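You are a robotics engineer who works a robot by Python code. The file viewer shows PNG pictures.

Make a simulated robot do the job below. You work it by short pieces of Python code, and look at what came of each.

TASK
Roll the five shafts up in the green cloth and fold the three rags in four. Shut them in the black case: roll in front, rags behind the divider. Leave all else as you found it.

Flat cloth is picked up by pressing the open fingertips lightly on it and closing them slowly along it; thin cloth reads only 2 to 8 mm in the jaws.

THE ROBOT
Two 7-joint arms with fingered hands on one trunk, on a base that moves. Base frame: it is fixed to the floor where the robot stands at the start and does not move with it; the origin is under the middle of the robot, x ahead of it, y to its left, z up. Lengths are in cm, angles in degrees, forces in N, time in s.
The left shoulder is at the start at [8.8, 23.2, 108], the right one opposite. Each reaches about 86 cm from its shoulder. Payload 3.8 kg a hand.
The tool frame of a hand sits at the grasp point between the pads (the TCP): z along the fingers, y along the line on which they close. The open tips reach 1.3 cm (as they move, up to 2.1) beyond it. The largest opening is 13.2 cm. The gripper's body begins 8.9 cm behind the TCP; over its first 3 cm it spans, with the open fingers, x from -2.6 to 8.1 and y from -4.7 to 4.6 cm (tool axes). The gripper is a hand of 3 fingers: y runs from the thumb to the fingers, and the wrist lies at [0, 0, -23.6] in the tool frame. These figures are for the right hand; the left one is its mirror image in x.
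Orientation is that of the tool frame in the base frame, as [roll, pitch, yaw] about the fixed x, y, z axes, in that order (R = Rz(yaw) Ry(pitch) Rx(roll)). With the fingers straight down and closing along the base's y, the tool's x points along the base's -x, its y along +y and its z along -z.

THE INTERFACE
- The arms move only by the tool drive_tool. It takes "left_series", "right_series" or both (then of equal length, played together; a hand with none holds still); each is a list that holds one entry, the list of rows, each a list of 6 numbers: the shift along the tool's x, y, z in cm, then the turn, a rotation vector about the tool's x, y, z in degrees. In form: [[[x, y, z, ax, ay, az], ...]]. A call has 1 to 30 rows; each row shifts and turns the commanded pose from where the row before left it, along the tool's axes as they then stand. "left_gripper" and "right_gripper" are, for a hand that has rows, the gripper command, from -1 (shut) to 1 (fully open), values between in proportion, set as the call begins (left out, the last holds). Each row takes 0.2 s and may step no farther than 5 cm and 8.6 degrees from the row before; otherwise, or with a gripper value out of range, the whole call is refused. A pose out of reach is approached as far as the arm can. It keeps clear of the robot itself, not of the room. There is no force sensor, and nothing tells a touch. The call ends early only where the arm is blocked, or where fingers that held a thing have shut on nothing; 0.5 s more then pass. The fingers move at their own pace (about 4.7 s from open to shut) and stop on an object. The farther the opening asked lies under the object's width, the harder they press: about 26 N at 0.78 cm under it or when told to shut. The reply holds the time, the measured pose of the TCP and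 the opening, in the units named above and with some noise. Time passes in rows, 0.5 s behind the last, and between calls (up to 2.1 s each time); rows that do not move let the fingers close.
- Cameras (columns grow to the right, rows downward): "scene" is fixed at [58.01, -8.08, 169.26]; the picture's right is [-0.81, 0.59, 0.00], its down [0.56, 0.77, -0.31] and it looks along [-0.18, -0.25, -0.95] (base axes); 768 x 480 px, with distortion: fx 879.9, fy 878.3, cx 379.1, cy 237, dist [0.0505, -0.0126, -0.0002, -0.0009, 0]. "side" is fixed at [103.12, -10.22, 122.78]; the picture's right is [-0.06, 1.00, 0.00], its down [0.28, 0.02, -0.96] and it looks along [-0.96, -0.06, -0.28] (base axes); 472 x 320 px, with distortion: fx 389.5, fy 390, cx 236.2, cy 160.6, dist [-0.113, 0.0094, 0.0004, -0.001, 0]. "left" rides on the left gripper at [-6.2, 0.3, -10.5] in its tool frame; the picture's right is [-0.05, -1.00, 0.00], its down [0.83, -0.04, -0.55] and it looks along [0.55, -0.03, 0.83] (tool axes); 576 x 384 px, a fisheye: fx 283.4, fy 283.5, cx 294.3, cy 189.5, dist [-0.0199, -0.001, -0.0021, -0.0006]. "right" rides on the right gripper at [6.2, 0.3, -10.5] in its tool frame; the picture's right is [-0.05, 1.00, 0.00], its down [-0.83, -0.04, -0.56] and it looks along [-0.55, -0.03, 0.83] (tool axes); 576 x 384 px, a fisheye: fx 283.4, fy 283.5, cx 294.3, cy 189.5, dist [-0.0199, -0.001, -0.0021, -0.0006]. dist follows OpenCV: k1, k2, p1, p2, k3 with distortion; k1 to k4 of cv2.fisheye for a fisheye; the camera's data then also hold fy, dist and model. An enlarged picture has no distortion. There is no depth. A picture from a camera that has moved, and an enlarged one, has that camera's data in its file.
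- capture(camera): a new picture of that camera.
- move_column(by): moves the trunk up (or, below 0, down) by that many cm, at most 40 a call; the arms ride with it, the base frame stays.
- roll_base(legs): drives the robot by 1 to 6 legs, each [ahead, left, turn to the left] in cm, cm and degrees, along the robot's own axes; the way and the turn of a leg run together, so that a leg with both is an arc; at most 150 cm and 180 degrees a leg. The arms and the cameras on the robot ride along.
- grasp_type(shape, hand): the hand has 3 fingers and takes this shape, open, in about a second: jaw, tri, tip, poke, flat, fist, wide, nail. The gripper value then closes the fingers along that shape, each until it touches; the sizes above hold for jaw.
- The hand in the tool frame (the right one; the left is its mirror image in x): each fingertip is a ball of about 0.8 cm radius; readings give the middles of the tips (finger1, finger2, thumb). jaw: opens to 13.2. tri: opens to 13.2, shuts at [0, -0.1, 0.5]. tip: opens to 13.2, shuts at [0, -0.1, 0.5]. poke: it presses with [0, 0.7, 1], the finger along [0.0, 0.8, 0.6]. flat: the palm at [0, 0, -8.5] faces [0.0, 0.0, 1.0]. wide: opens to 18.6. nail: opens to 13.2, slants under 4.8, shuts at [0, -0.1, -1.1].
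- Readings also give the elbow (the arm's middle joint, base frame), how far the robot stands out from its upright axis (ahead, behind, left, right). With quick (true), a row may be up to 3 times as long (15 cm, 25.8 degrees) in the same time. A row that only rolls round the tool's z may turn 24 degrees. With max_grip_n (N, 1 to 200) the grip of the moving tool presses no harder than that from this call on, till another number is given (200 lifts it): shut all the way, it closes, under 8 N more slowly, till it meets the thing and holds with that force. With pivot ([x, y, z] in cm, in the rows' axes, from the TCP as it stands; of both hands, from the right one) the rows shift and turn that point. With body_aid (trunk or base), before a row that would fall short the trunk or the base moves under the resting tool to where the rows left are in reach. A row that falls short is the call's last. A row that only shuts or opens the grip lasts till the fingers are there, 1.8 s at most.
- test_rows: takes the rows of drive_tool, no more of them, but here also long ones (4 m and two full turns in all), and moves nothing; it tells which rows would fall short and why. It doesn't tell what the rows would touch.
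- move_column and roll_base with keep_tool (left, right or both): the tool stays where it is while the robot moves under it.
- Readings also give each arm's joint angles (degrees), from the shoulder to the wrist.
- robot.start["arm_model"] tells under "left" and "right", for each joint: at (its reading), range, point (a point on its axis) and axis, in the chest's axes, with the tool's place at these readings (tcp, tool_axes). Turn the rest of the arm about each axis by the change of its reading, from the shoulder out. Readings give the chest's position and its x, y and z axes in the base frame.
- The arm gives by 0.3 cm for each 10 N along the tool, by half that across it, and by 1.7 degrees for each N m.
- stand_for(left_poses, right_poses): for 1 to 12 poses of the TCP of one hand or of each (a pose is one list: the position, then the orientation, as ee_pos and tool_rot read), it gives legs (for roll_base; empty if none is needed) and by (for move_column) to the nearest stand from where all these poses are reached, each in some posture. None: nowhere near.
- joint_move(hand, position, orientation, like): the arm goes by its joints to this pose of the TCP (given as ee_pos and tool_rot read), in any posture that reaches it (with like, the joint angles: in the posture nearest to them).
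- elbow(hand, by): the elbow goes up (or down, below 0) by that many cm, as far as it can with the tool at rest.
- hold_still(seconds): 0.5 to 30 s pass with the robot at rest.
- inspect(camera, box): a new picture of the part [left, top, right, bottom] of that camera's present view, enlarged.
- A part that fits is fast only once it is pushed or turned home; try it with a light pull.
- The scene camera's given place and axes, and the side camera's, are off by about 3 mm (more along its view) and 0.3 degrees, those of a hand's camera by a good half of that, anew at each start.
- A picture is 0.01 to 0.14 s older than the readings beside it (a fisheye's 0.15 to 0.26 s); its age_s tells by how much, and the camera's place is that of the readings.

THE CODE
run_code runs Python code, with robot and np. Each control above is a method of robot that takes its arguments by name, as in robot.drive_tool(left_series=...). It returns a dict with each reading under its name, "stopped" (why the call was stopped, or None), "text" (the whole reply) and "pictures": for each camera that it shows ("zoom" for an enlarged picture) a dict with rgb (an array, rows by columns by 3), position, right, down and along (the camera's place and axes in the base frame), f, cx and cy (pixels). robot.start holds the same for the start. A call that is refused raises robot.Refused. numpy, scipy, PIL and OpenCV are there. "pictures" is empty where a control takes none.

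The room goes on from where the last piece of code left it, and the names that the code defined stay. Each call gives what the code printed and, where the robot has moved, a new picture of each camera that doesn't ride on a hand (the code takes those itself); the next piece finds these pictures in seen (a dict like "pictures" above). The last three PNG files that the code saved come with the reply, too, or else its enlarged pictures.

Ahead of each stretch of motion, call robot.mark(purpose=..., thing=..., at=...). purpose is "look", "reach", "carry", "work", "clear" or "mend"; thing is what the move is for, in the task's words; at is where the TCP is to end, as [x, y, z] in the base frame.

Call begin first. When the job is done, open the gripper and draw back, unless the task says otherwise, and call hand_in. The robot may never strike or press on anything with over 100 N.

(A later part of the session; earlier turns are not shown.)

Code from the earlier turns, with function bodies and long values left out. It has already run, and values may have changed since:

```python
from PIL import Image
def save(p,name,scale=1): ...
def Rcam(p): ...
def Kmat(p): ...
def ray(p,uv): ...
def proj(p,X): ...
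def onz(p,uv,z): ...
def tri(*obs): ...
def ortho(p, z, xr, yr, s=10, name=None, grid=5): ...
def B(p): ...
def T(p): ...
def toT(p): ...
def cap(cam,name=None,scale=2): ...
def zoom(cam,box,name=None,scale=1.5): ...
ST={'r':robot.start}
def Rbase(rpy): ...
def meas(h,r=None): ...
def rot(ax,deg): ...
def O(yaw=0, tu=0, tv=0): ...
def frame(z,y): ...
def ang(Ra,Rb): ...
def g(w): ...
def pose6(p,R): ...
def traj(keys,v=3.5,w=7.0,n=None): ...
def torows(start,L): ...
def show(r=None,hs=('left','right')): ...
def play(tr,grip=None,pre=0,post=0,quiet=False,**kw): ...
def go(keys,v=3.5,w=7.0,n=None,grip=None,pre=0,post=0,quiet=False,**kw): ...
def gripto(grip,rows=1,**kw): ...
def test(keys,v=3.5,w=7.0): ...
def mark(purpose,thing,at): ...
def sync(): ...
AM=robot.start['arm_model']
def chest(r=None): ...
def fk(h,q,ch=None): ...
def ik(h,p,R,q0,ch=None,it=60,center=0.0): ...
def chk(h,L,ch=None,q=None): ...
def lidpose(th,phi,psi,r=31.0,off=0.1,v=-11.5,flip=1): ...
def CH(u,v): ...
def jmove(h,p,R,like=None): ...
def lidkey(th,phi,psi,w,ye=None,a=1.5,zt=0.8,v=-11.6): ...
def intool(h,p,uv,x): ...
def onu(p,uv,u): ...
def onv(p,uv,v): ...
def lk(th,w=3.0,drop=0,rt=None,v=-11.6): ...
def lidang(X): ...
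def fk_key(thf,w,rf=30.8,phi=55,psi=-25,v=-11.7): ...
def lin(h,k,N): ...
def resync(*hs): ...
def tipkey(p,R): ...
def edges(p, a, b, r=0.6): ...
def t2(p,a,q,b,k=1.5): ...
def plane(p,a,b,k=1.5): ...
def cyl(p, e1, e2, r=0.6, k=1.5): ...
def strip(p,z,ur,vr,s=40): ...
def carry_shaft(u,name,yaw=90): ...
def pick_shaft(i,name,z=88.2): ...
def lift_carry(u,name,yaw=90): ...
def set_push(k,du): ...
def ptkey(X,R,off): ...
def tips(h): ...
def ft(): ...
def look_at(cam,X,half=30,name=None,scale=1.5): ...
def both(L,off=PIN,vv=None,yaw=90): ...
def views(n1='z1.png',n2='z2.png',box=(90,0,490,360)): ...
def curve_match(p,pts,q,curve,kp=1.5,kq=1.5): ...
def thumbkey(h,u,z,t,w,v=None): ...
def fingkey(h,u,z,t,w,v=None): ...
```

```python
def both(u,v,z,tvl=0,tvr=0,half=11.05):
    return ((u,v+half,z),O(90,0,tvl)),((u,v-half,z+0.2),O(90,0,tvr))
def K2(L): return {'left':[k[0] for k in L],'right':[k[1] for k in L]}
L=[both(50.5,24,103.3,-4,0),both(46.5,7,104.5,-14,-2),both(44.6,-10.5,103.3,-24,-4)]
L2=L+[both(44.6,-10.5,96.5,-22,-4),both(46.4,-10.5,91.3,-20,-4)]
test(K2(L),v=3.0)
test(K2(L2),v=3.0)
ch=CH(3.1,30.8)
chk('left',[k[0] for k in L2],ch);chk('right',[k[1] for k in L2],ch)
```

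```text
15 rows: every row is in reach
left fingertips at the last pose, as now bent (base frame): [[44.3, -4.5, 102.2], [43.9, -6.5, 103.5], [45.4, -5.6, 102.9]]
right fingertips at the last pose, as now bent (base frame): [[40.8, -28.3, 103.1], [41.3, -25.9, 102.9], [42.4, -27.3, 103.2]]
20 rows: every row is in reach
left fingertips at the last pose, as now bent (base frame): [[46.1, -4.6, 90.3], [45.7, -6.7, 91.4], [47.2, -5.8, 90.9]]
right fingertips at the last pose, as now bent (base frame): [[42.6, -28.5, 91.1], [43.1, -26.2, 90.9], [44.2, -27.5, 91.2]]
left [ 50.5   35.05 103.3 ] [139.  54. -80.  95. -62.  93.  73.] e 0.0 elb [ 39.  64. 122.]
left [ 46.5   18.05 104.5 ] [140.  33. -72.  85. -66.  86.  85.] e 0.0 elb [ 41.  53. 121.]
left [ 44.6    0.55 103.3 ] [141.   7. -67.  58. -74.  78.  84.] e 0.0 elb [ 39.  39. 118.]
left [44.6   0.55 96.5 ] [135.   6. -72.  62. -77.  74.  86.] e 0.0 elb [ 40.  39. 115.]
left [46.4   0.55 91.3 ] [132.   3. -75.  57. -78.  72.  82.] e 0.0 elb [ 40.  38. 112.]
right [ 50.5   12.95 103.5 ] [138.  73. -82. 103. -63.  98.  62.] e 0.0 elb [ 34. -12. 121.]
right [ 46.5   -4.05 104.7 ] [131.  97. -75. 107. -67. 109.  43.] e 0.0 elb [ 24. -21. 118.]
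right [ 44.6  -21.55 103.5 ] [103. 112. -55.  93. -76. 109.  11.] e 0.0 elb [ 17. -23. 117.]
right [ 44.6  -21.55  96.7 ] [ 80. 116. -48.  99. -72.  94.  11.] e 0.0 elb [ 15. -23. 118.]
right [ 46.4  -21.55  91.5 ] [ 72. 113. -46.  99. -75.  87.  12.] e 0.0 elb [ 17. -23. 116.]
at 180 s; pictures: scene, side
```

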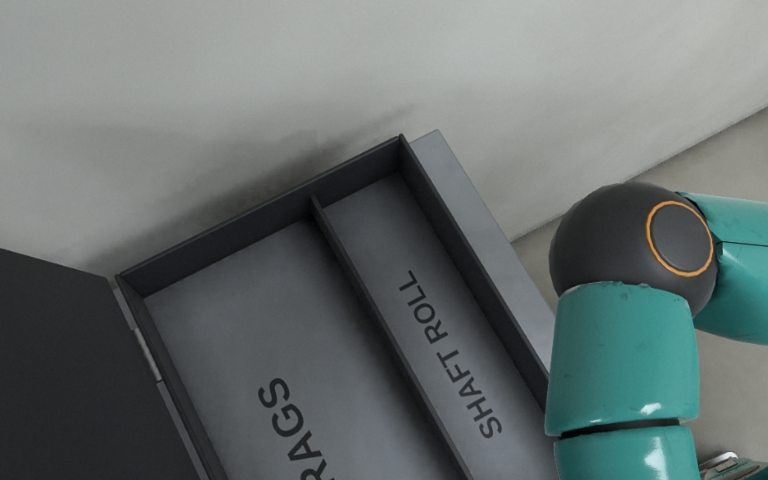

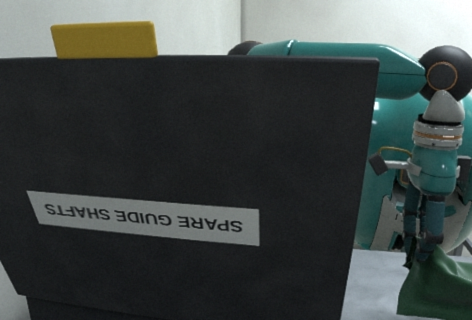

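```python
mark('carry','the roll of shafts',(46.4,-10.5,91.3))
go(K2(L),v=[2.0,2.8,2.4])
ps=cap('scene','s.png',1.5)
pl=cap('left','l.png',2)
pr=cap('right','r.png',2)
```

```text
left p [ 44.71   0.49 103.18] err [ 0.11 -0.06 -0.12] aerr 0.3 w 0.0 q [150.4, 9.6, -86.1, 57.4, -52.4, 68.0, 78.1] elb [ 37.  39. 123.]
right p [ 44.62 -21.46 103.47] err [ 0.02  0.09 -0.03] aerr 0.1 w 0.0 q [127.2, 111.5, -78.7, 93.9, -77.4, 109.7, 11.4] elb [ 17. -23. 117.]
t 184.4 stopped None chest [  7.49  30.74 106.42]
at 186 s; pictures: scene, side, s.png, l.png, r.png
```

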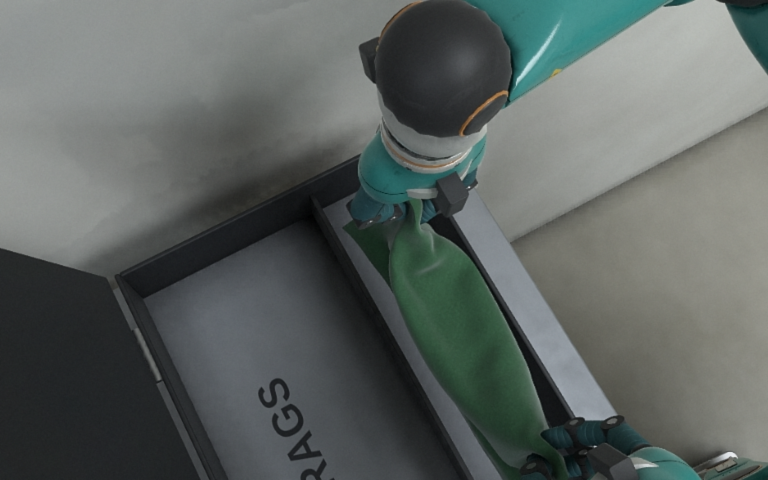

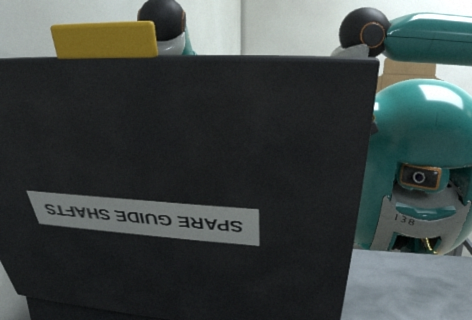

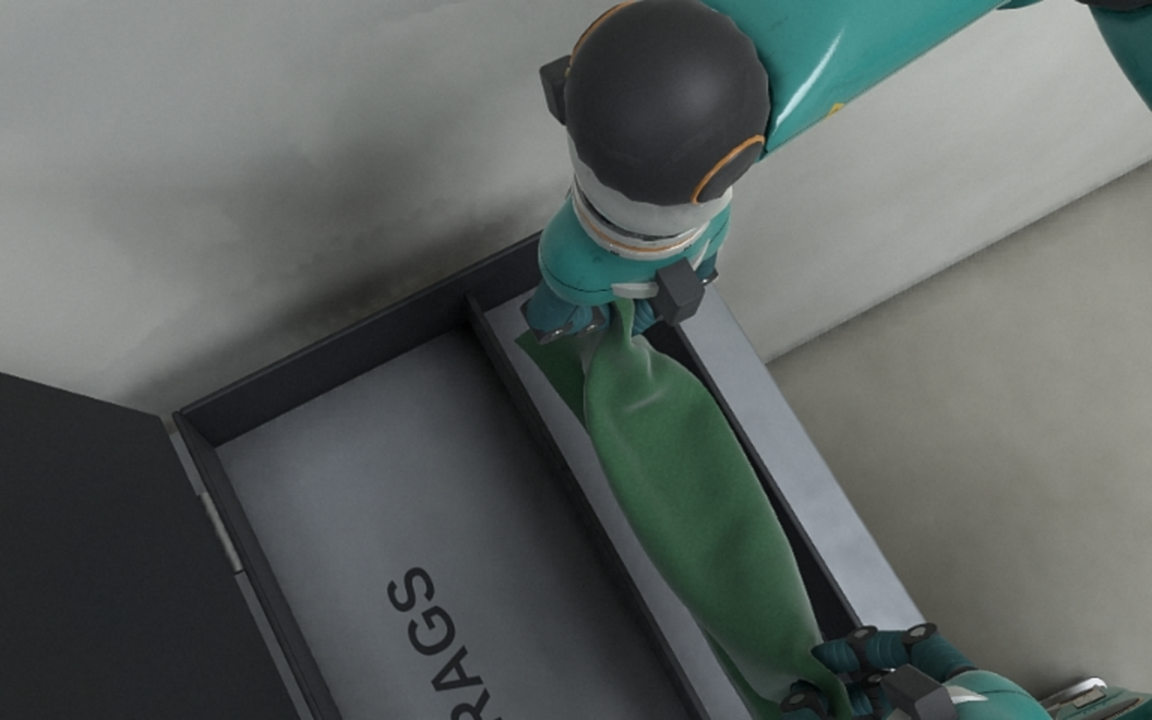

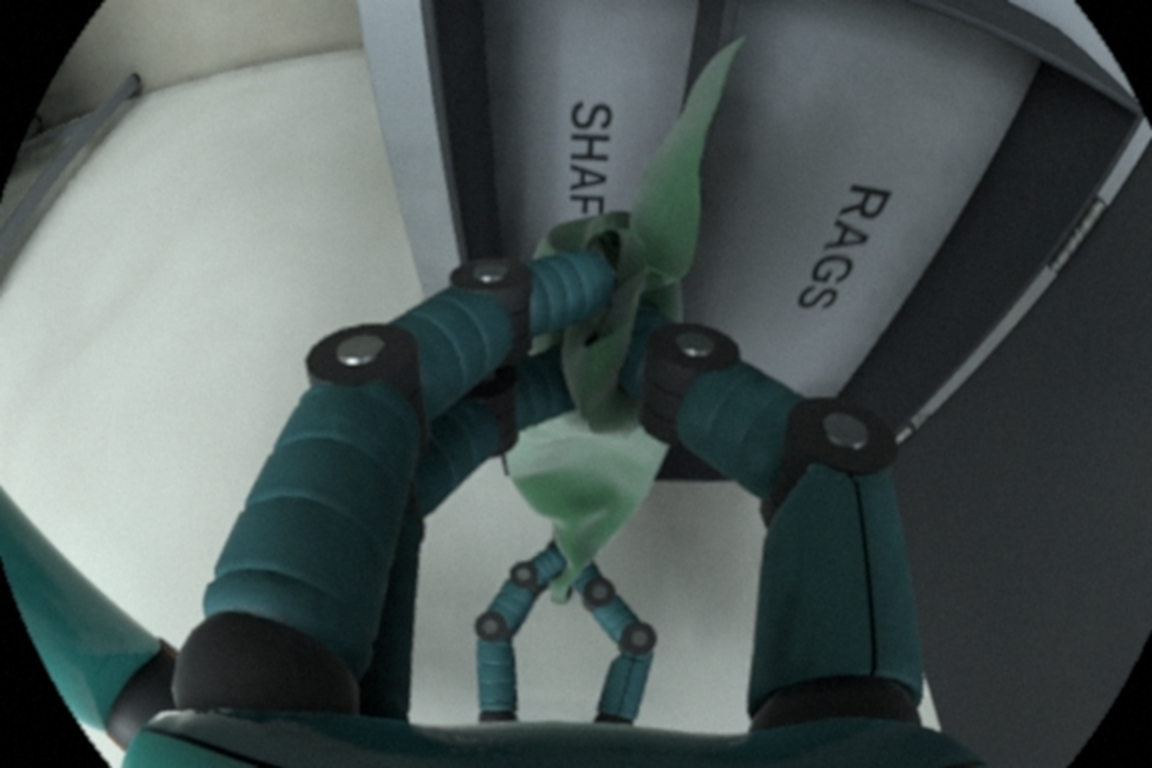

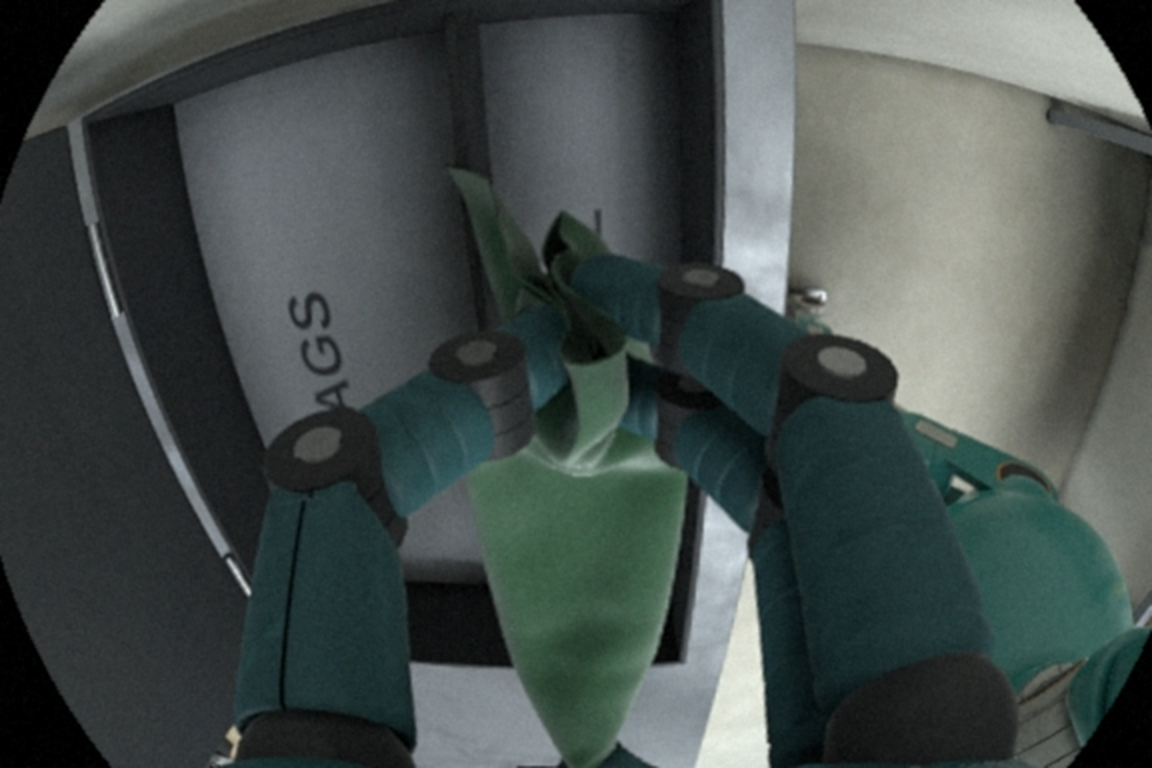

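```python
print('tail R corner',tri((ps,(515/1.5,341/1.5)),(pr,(448/2,168/2))))
print('tail L corner on v=2.8',onv(pl,(744/2,38/2),2.8), onv(pl,(744/2,38/2),2.0),onv(pl,(744/2,38/2),3.5))
print('divider top scene',onz(ps,(472/1.5,295/1.5),93),onz(ps,(695/1.5,710/1.5),93))
print('divider top right cam',onz(pr,(450/2,20/2),93),onz(pr,(460/2,150/2),93))
print('divider top left cam',onz(pl,(733/2,10/2),93))
print('front rim right cam',onz(pr,(718/2,100/2),93.9),onz(pr,(722/2,250/2),93.9),onz(pr,(685/2,660/2),93.9))
print('front rim left cam',onz(pl,(428/2,20/2),93.9),onz(pl,(458/2,240/2),93.9))
print('front rim scene',onz(ps,(860/1.5,625/1.5),93.9),onz(ps,(700/1.5,370/1.5),93.9))
# pack edges
for z in (99,100):
    print('pack near edge scene z',z,onz(ps,(755/1.5,470/1.5),z),'far',onz(ps,(640/1.5,545/1.5),z))
    print('  right cam near',onz(pr,(680/2,560/2),z),'far',onz(pr,(483/2,560/2),z))
```

```text
tail R corner (array([ 49.4 , -24.4 ,  94.53]), [0.12, 0.12])
tail L corner on v=2.8 [49.81  2.8  90.78] [50.38  2.   88.73] [49.32  3.5  92.58]
divider top scene [ 50.06 -28.72  93.  ] [50.39 -0.77 93.  ]
divider top right cam [ 49.3  -30.08  93.  ] [ 49.34 -24.93  93.  ]
divider top left cam [48.67  4.6  93.  ]
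front rim right cam [ 39.83 -26.44  93.9 ] [ 39.62 -20.71  93.9 ] [39.55  6.68 93.9 ]
front rim left cam [39.52  4.14 93.9 ] [39.47 -5.39 93.9 ]
front rim scene [40.02 -0.37 93.9 ] [ 40.34 -17.62  93.9 ]
pack near edge scene z 99 [ 41.82 -10.09  99.  ] far [49.34 -9.49 99.  ]
  right cam near [41.52 -9.65 99.  ] far [49.49 -9.96 99.  ]
pack near edge scene z 100 [ 42.06  -9.96 100.  ] far [ 49.47  -9.36 100.  ]
  right cam near [ 41.7  -10.78 100.  ] far [ 49.15 -11.06 100.  ]
at 186 s; pictures: none, as the robot has not moved
```

```python
zr=zoom('right',[170,0,410,160],'zr.png')
zl=zoom('left',[190,0,430,160],'zl.png')
zs=zoom('scene',[280,150,480,350],'zs.png')
```

```text
at 186 s; pictures: zr.png, zl.png, zs.png
```

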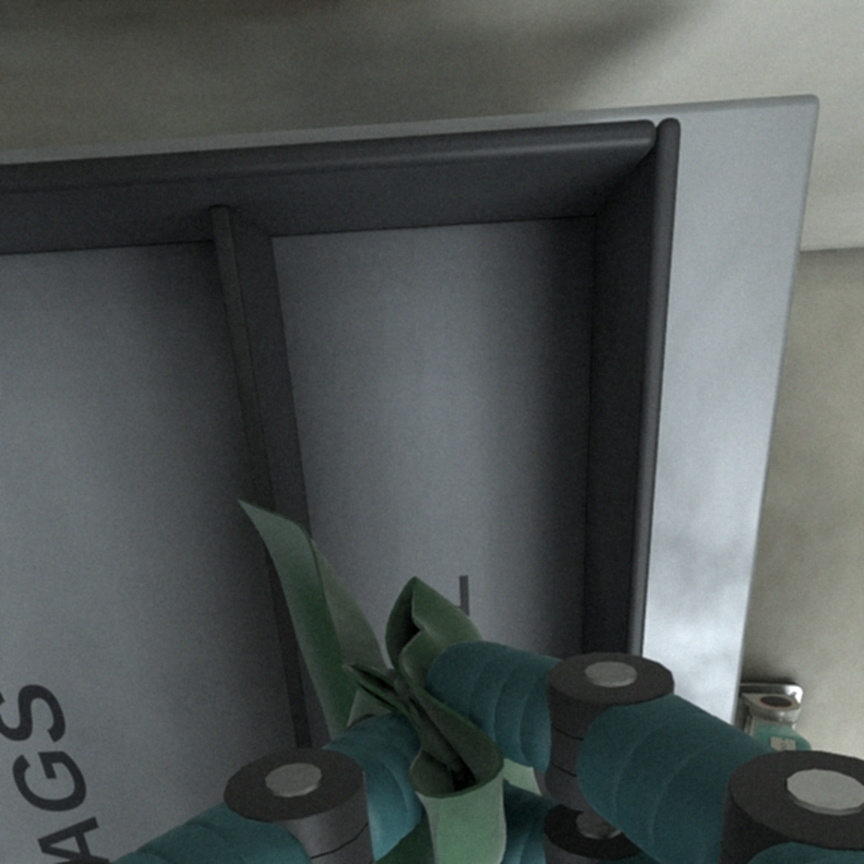

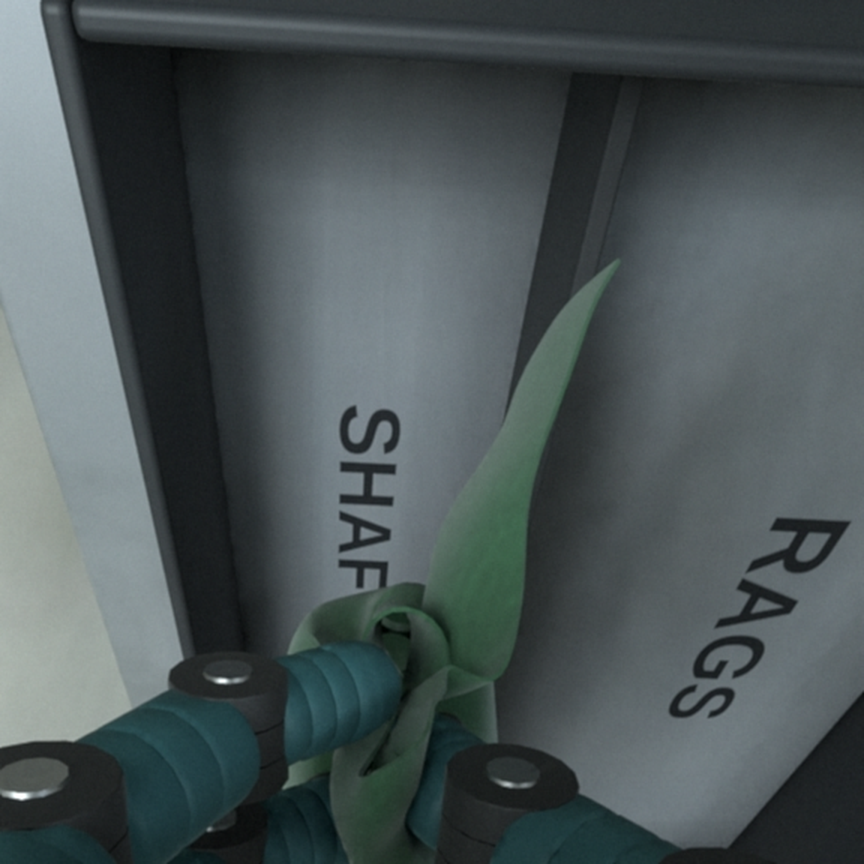

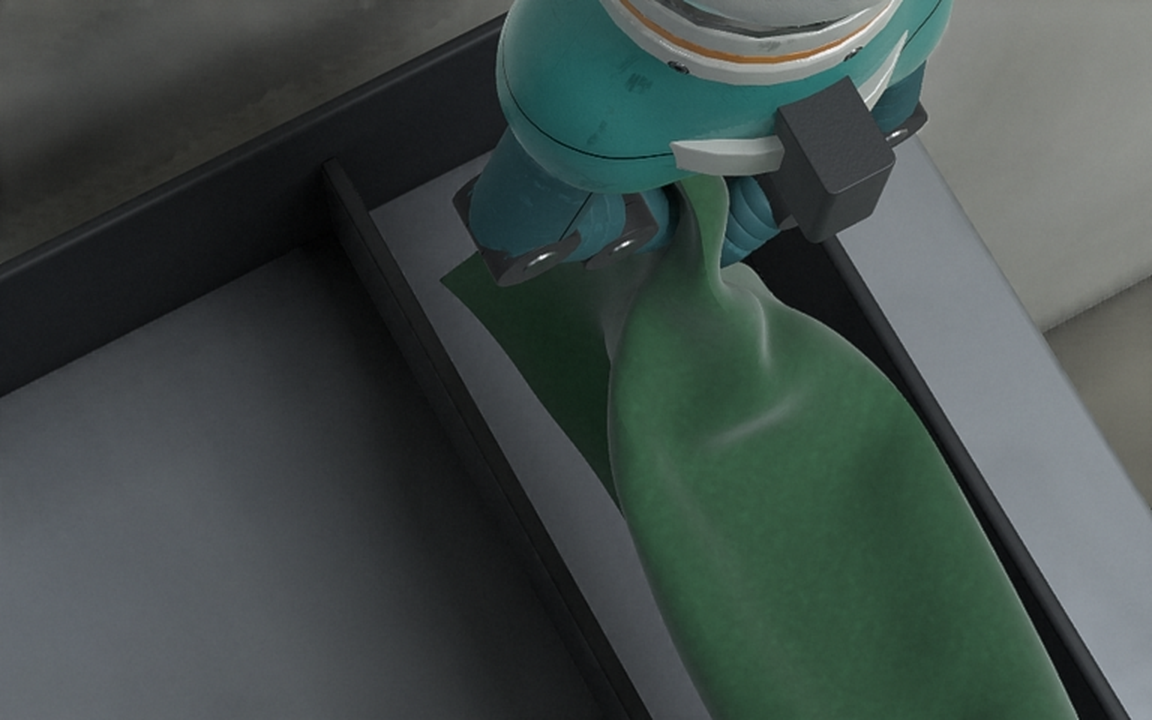

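```python
k=1.5
print('divider top end',tri((zr,(219/k,207/k)),(zs,(328/k,161/k))))
print('divider foot near',tri((zr,(272/k,238/k)),(zs,(370/k,210/k))))
print('tail corner',tri((zr,(239/k,500/k)),(zs,(441/k,280/k))))
for z in (86.3,86.6):
  print('z',z)
  print(' R floor: far',onz(zr,(272/k,238/k),z),onz(zr,(308/k,520/k),z),'near',onz(zr,(596/k,216/k),z),onz(zr,(584/k,640/k),z))
  print(' L floor: far',onz(zl,(570/k,75/k),z),onz(zl,(508/k,410/k),z),'near',onz(zl,(176/k,60/k),z),onz(zl,(245/k,640/k),z))
  print(' S floor: far',onz(zs,(370/k,210/k),z),onz(zs,(652/k,718/k),z))
# divider top near edge: height where it is above the foot line
for z in (90,90.5,91,92,93):
    print(z,onz(zr,(228/k,208/k),z),onz(zl,(622/k,78/k),z),onz(zl,(578/k,280/k),z),onz(zs,(335/k,160/k),z))
print('rim corner',onz(zr,(670/k,122/k),93.9),onz(zl,(58/k,5/k),93.9))
```

```text
divider top end (array([ 49.99, -30.66,  89.35]), [0.26, 0.26])
divider foot near (array([ 49.32, -30.33,  85.58]), [0.42, 0.42])
tail corner (array([ 49.47, -24.44,  94.41]), [0.13, 0.13])
z 86.3
 R floor: far [ 49.46 -30.57  86.3 ] [ 49.49 -22.79  86.3 ] near [ 40.06 -30.62  86.3 ] [ 39.95 -18.16  86.3 ]
 L floor: far [48.75  4.72 86.3 ] [48.9  -3.05 86.3 ] near [39.79  4.51 86.3 ] [ 39.83 -13.53  86.3 ]
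 S floor: far [ 49.17 -29.71  86.3 ] [ 49.15 -13.43  86.3 ]
z 86.6
 R floor: far [ 49.4  -30.54  86.6 ] [ 49.43 -22.83  86.6 ] near [ 40.1  -30.58  86.6 ] [ 40.   -18.26  86.6 ]
 L floor: far [48.7   4.79 86.6 ] [48.85 -2.88 86.6 ] near [39.85  4.58 86.6 ] [ 39.88 -13.23  86.6 ]
 S floor: far [ 49.2 -29.6  86.6] [ 49.19 -13.39  86.6 ]
90 [ 49.77 -30.75  90.  ] [49.09  5.61 90.  ] [49.2   2.14 90.  ] [ 49.76 -30.12  90.  ]
90.5 [ 49.66 -30.68  90.5 ] [48.98  5.72 90.5 ] [49.09  2.35 90.5 ] [ 49.81 -29.93  90.5 ]
91 [ 49.55 -30.6   91.  ] [48.86  5.84 91.  ] [48.97  2.55 91.  ] [ 49.87 -29.74  91.  ]
92 [ 49.32 -30.44  92.  ] [48.63  6.08 92.  ] [48.73  2.96 92.  ] [ 49.98 -29.37  92.  ]
93 [ 49.1  -30.29  93.  ] [48.4   6.32 93.  ] [48.5   3.37 93.  ] [ 50.09 -28.99  93.  ]
rim corner [ 39.79 -31.07  93.9 ] [39.61  6.89 93.9 ]
at 186 s; pictures: none, as the robot has not moved
```

```python
go(K2([both(43.8,-10.7,101,-23,-4),both(43.7,-10.9,97.8,-22,-4),both(42.9,-10.9,96.4,-22,-4)]),v=[1.2,1.3,0.8])
ps=cap('scene','s.png',1.5)
pl=cap('left','l.png',2)
pr=cap('right','r.png',2)
```

```text
left p [43.    0.02 96.26] err [ 0.1  -0.13 -0.14] aerr 0.4 w 0.0 q [148.0, 7.9, -91.5, 64.8, -54.2, 59.7, 82.5] elb [ 37.  38. 121.]
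right p [ 42.91 -21.95  96.48] err [ 0.01  0.   -0.12] aerr 0.2 w 0.0 q [129.3, 117.6, -92.0, 103.0, -78.7, 98.2, 12.0] elb [ 14. -24. 115.]
t 187.6 stopped None chest [  7.48  30.71 106.46]
at 189 s; pictures: scene, side, s.png, l.png, r.png
```

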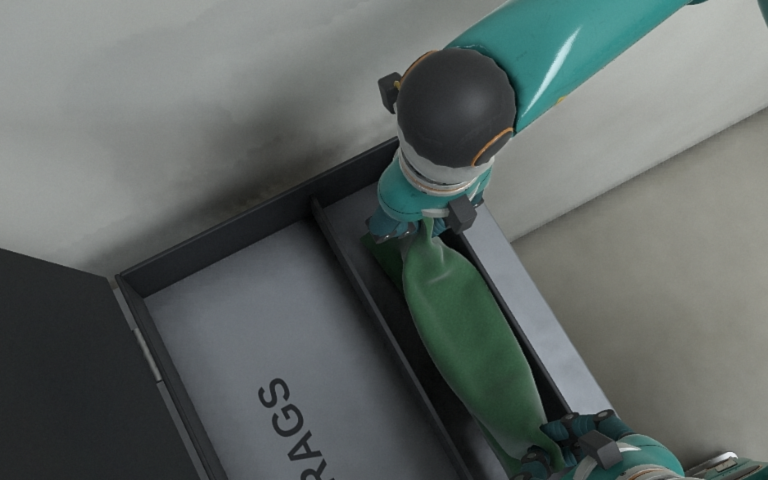

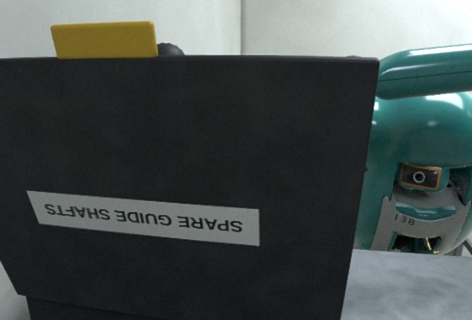

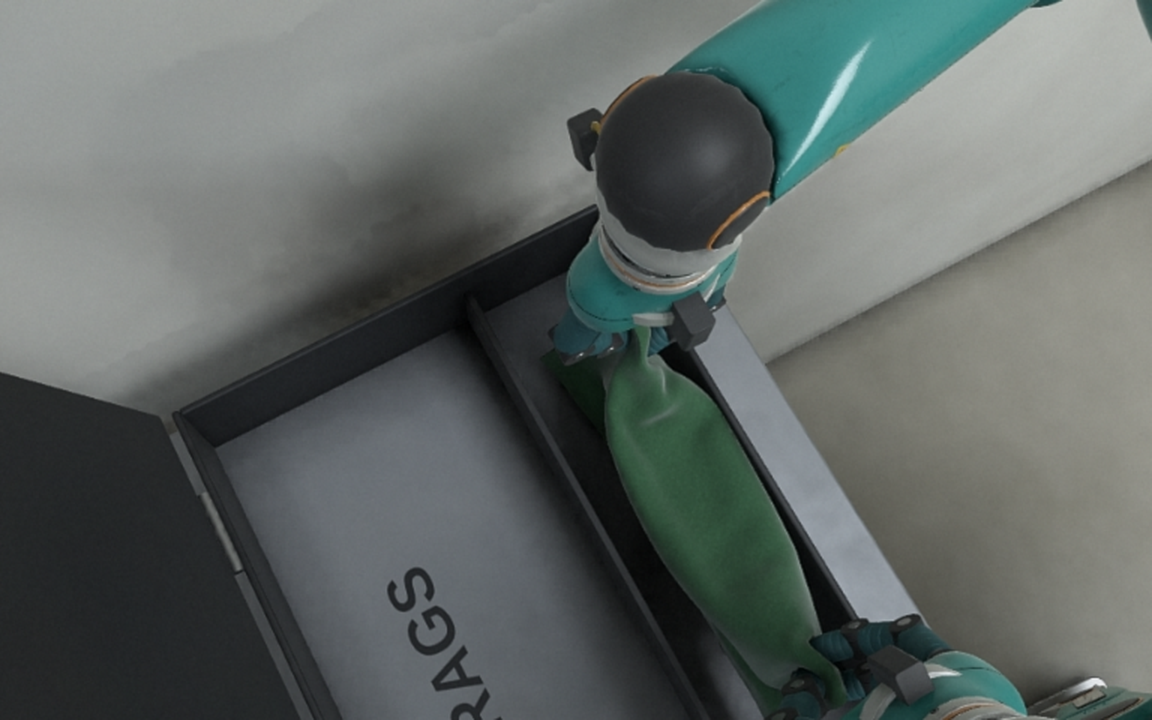

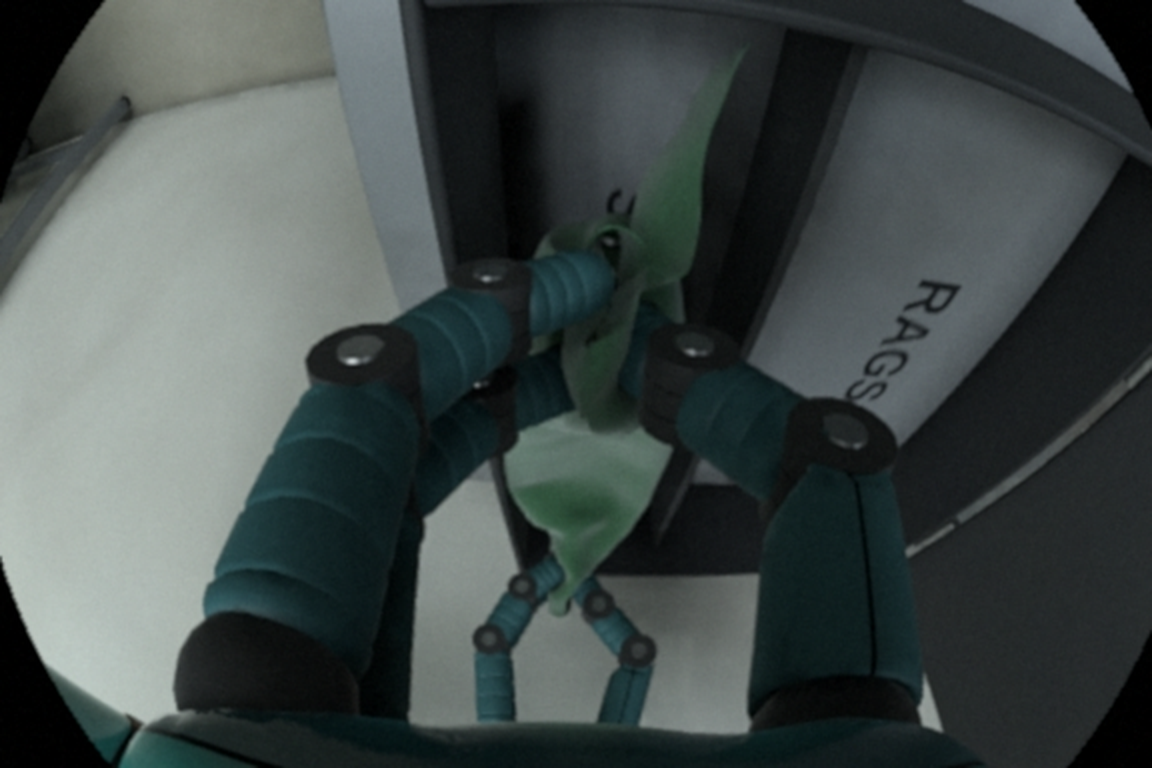

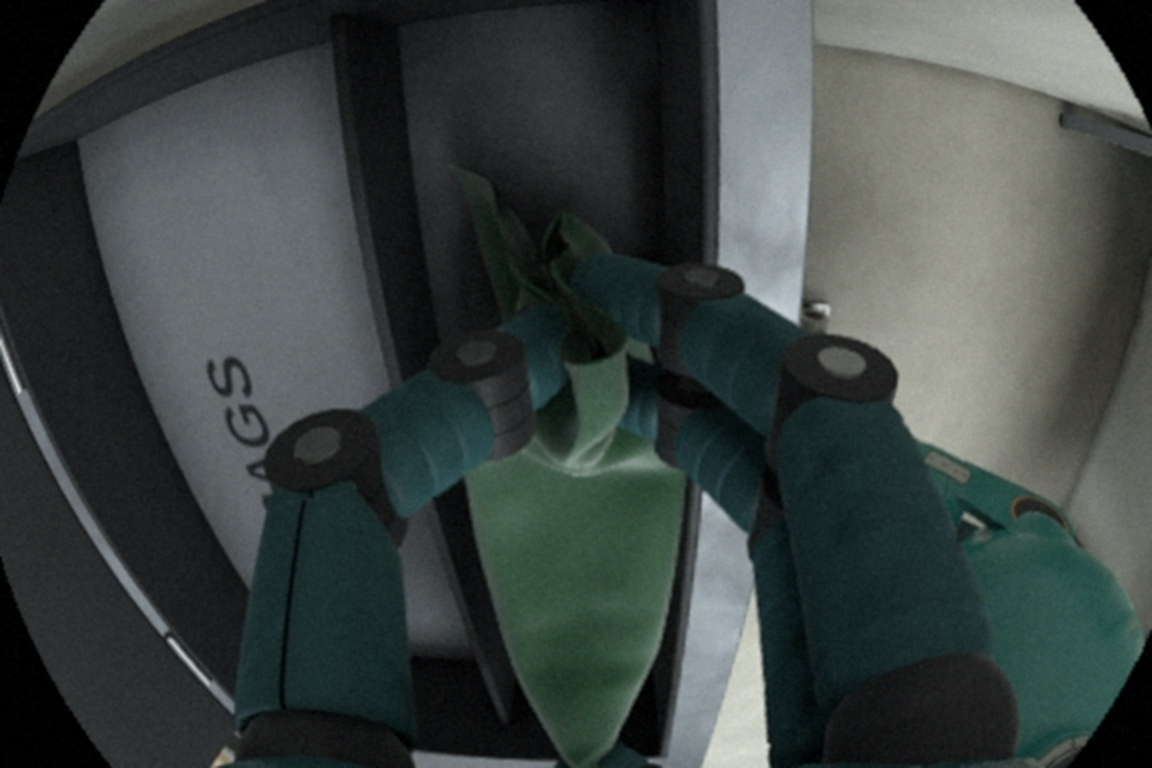

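```python
print(onz(pl,(746/2,46/2),86.4),onz(pl,(746/2,46/2),87.4), tri((ps,(541/1.5,357/1.5)),(pr,(448/2,165/2))))
go(K2([both(43.2,-10.9,95.3,-22,-4),both(44.6,-10.9,93.9,-21,-4),both(45.2,-10.9,92.4,-20,-4)]),v=[0.7,0.7,0.7])
ps=cap('scene','s.png',1.5)
pl=cap('left','l.png',2)
pr=cap('right','r.png',2)
```

```text
[47.55  3.33 86.4 ] [47.27  3.7  87.4 ] (array([ 47.61, -24.85,  87.67]), [0.18, 0.18])
left p [45.24  0.06 92.31] err [ 0.04 -0.09 -0.09] aerr 0.3 w 0.0 q [144.0, 4.4, -93.6, 58.9, -55.4, 60.6, 78.6] elb [ 38.  37. 118.]
right p [ 45.25 -21.94  92.64] err [0.05 0.01 0.04] aerr 0.2 w 0.0 q [124.7, 114.1, -95.1, 101.0, -79.4, 90.5, 12.0] elb [ 15. -24. 116.]
t 191.6 stopped None chest [  7.46  30.73 106.47]
at 192 s; pictures: scene, side, s.png, l.png, r.png
```

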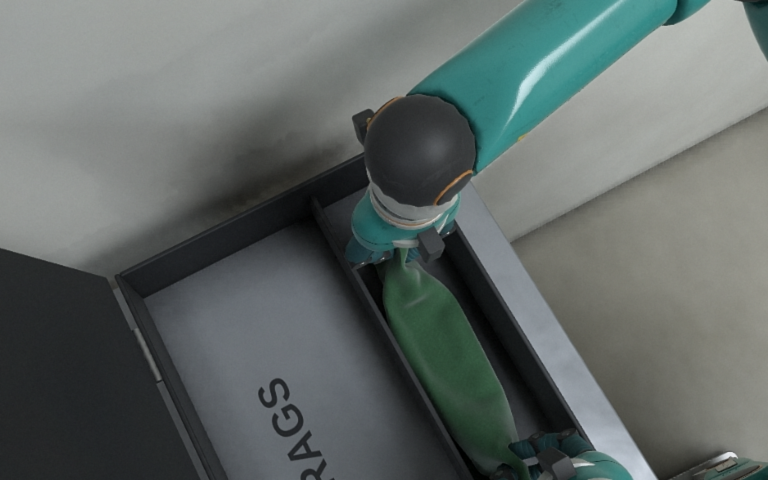

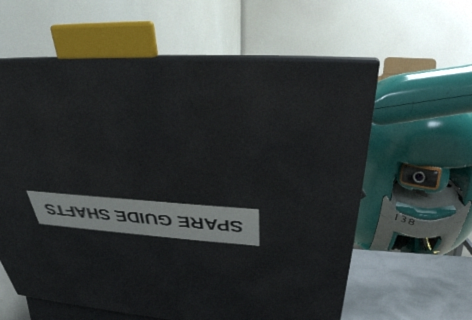

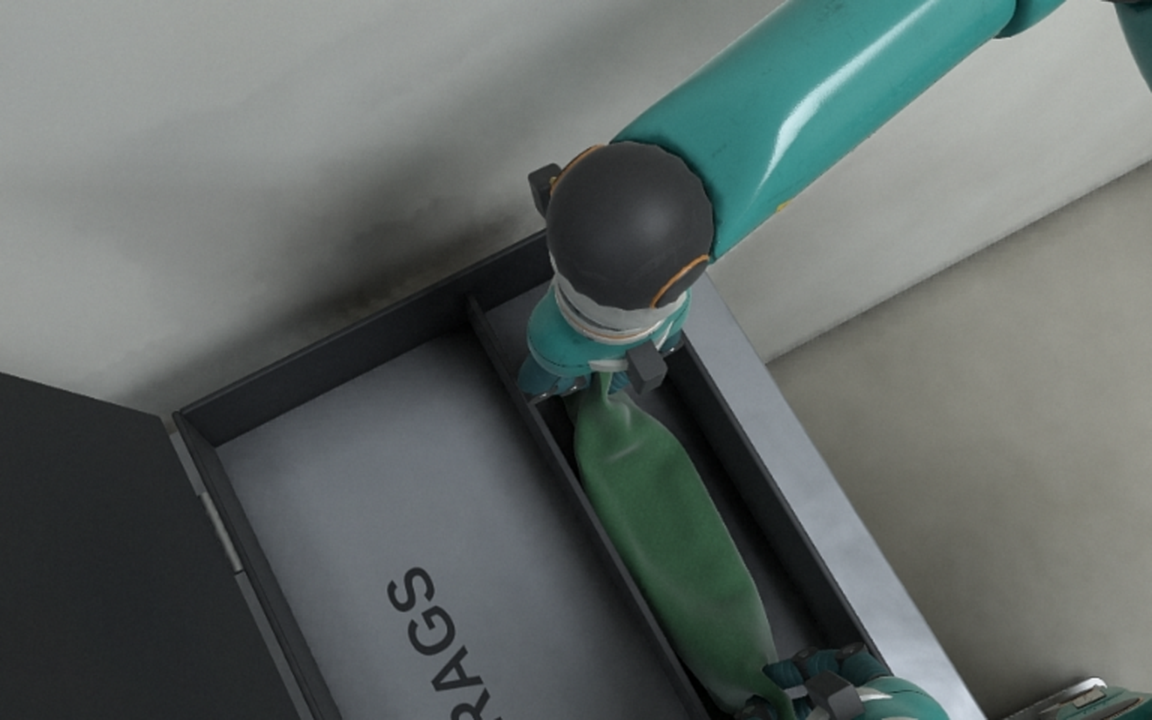

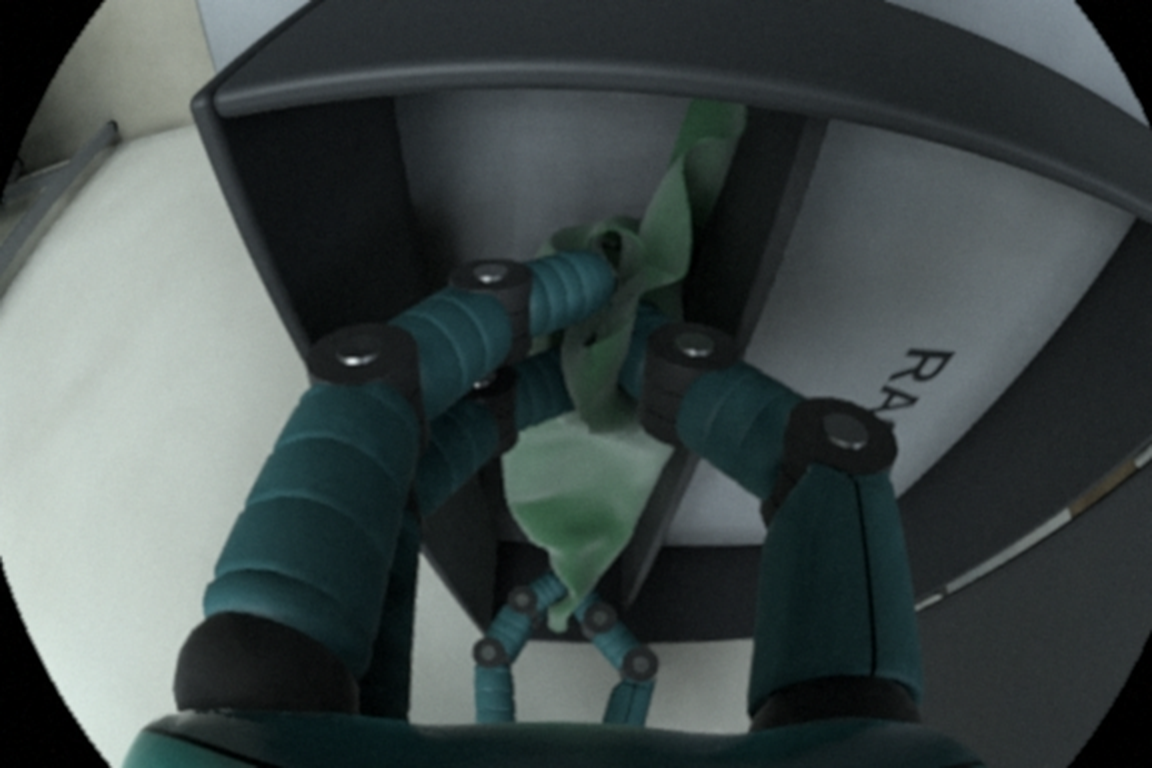

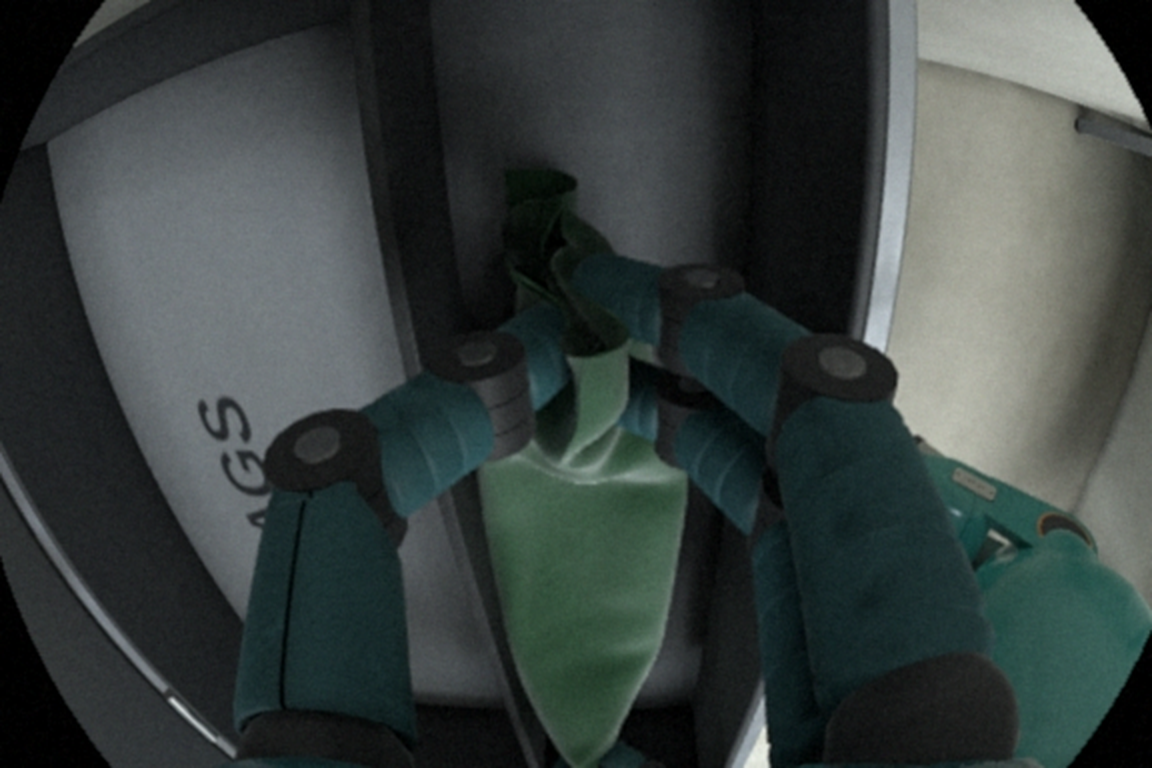

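```python
def bright(p,name,gam=0.55,scale=1.5):
    im=(255*(p['rgb'].astype(float)/255)**gam).clip(0,255).astype(np.uint8)
    Image.fromarray(im).resize((int(im.shape[1]*scale),int(im.shape[0]*scale)),Image.BICUBIC).save(name)
zr=zoom('right',[215,60,345,190]);bright(zr,'zr.png',.5)
zl=zoom('left',[255,30,395,170]);bright(zl,'zl.png',.7)
zs=zoom('scene',[340,220,560,480]);bright(zs,'zs.png',.6)
```

```text
at 192 s; pictures: zr.png, zl.png, zs.png
```

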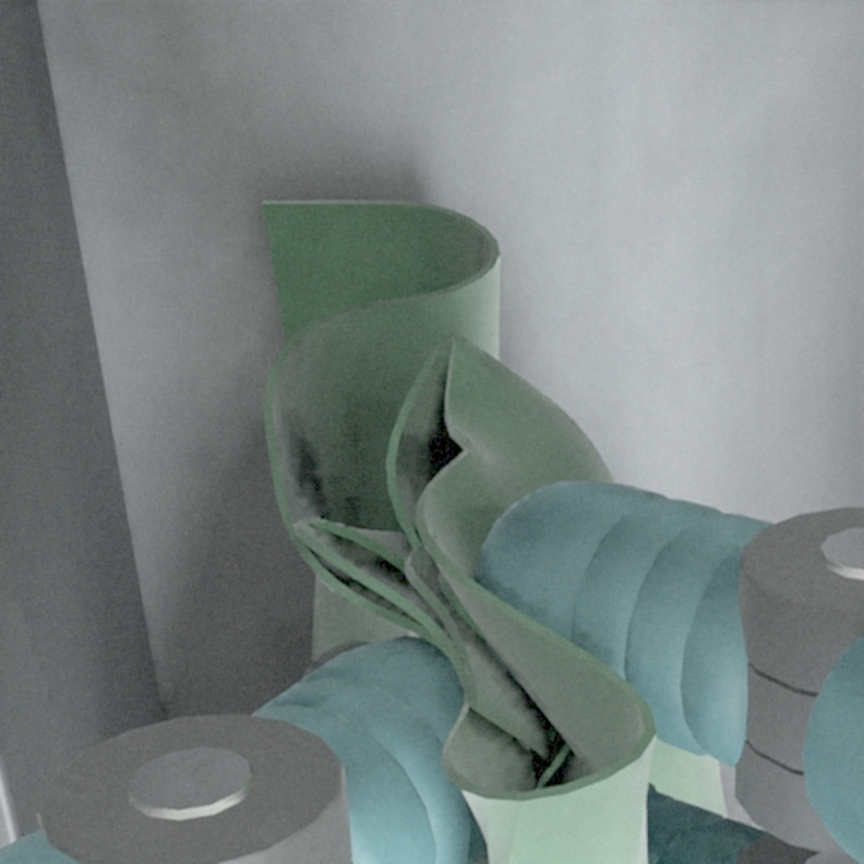

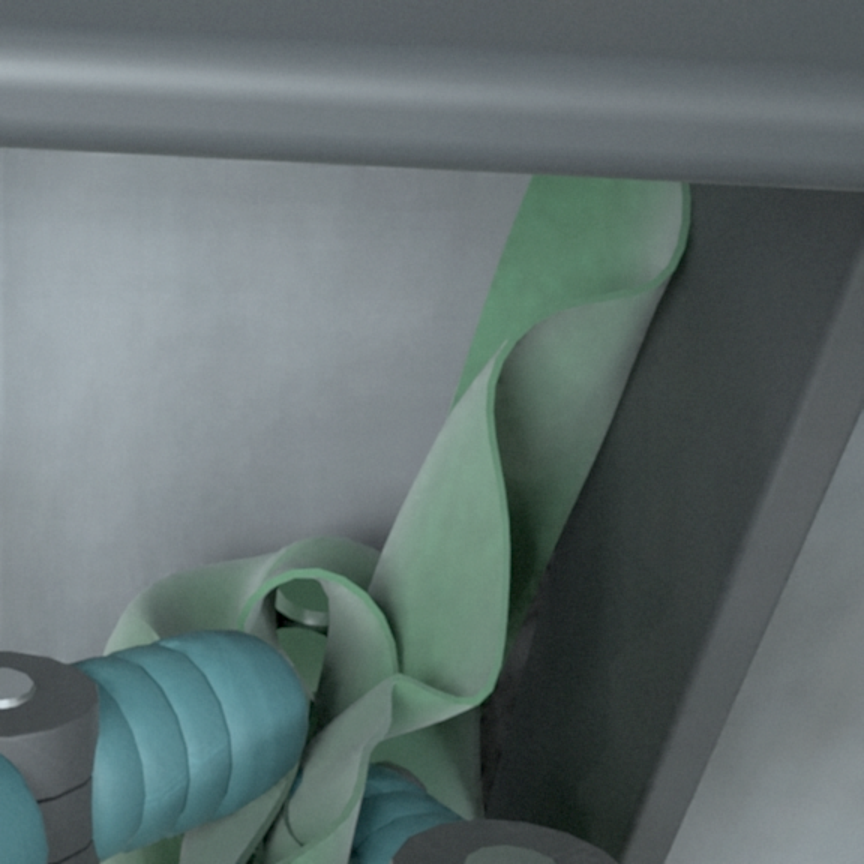

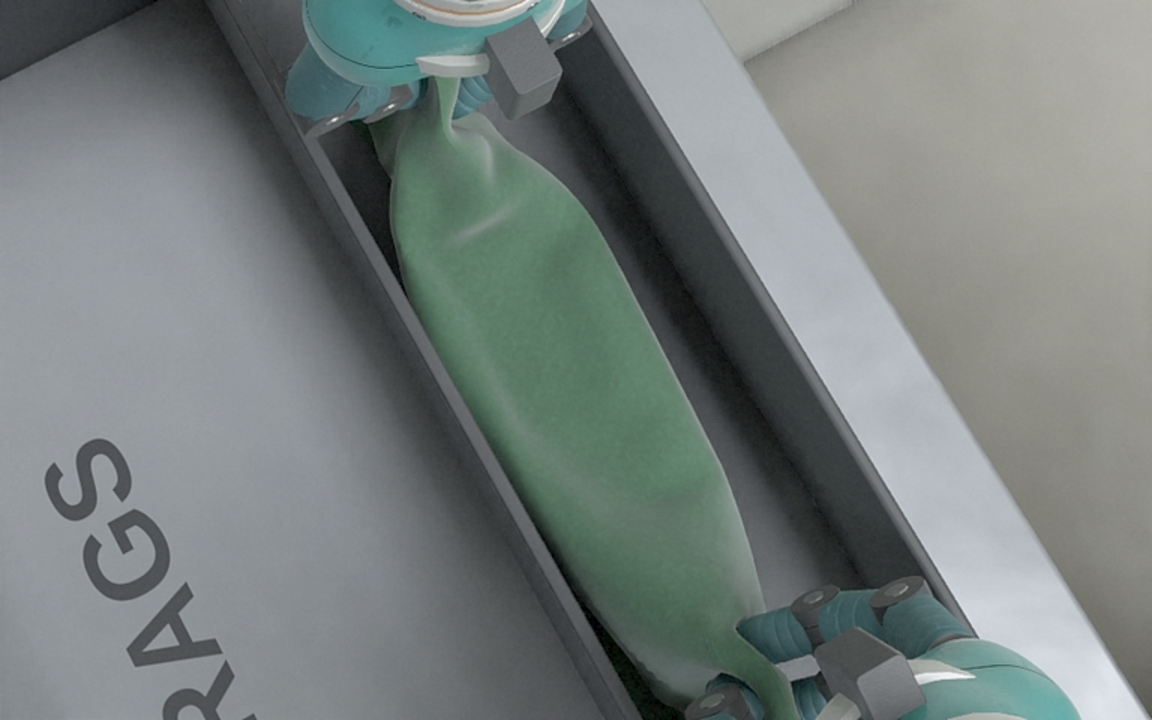

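```python
go(K2([both(45.4,-10.9,90.7,-20,-4,half=11.25)]),v=0.6)
mark('clear','the roll of shafts',(45.7,-10.9,100))
tr=traj(K2([both(45.8,-10.9,91.3,-20,-4,half=11.3),both(45.9,-10.9,93,-20,-4,half=11.4)]),n=[4,3])
play(tr,grip={'left':3.7,'right':3.7})
ps=cap('scene','s.png',1.5)
pl=cap('left');bright(pl,'l.png',.7,2)
pr=cap('right');bright(pr,'r.png',.6,2)
```

```text
left p [45.42  0.3  90.74] err [ 0.02 -0.05  0.04] aerr 0.2 w 0.0 q [142.8, 4.2, -94.7, 59.6, -56.3, 59.2, 78.9] elb [ 38.  37. 117.]
right p [ 45.42 -22.08  91.  ] err [0.02 0.07 0.1 ] aerr 0.3 w 0.0 q [122.8, 113.7, -96.2, 101.1, -79.7, 87.4, 11.9] elb [ 16. -24. 116.]
t 192.7 stopped None chest [  7.44  30.76 106.49]
left p [45.98  0.46 92.95] err [ 0.08 -0.04 -0.05] aerr 0.2 w 4.0 q [144.0, 4.8, -93.3, 57.7, -55.3, 62.0, 77.5] elb [ 38.  37. 118.]
right p [ 45.9  -22.22  93.21] err [0.   0.08 0.01] aerr 0.3 w 3.82 q [123.9, 113.0, -93.6, 98.9, -79.1, 91.2, 11.2] elb [ 16. -24. 116.]
t 194.6 stopped None chest [  7.45  30.77 106.49]
at 195 s; pictures: scene, side, s.png, l.png, r.png
```

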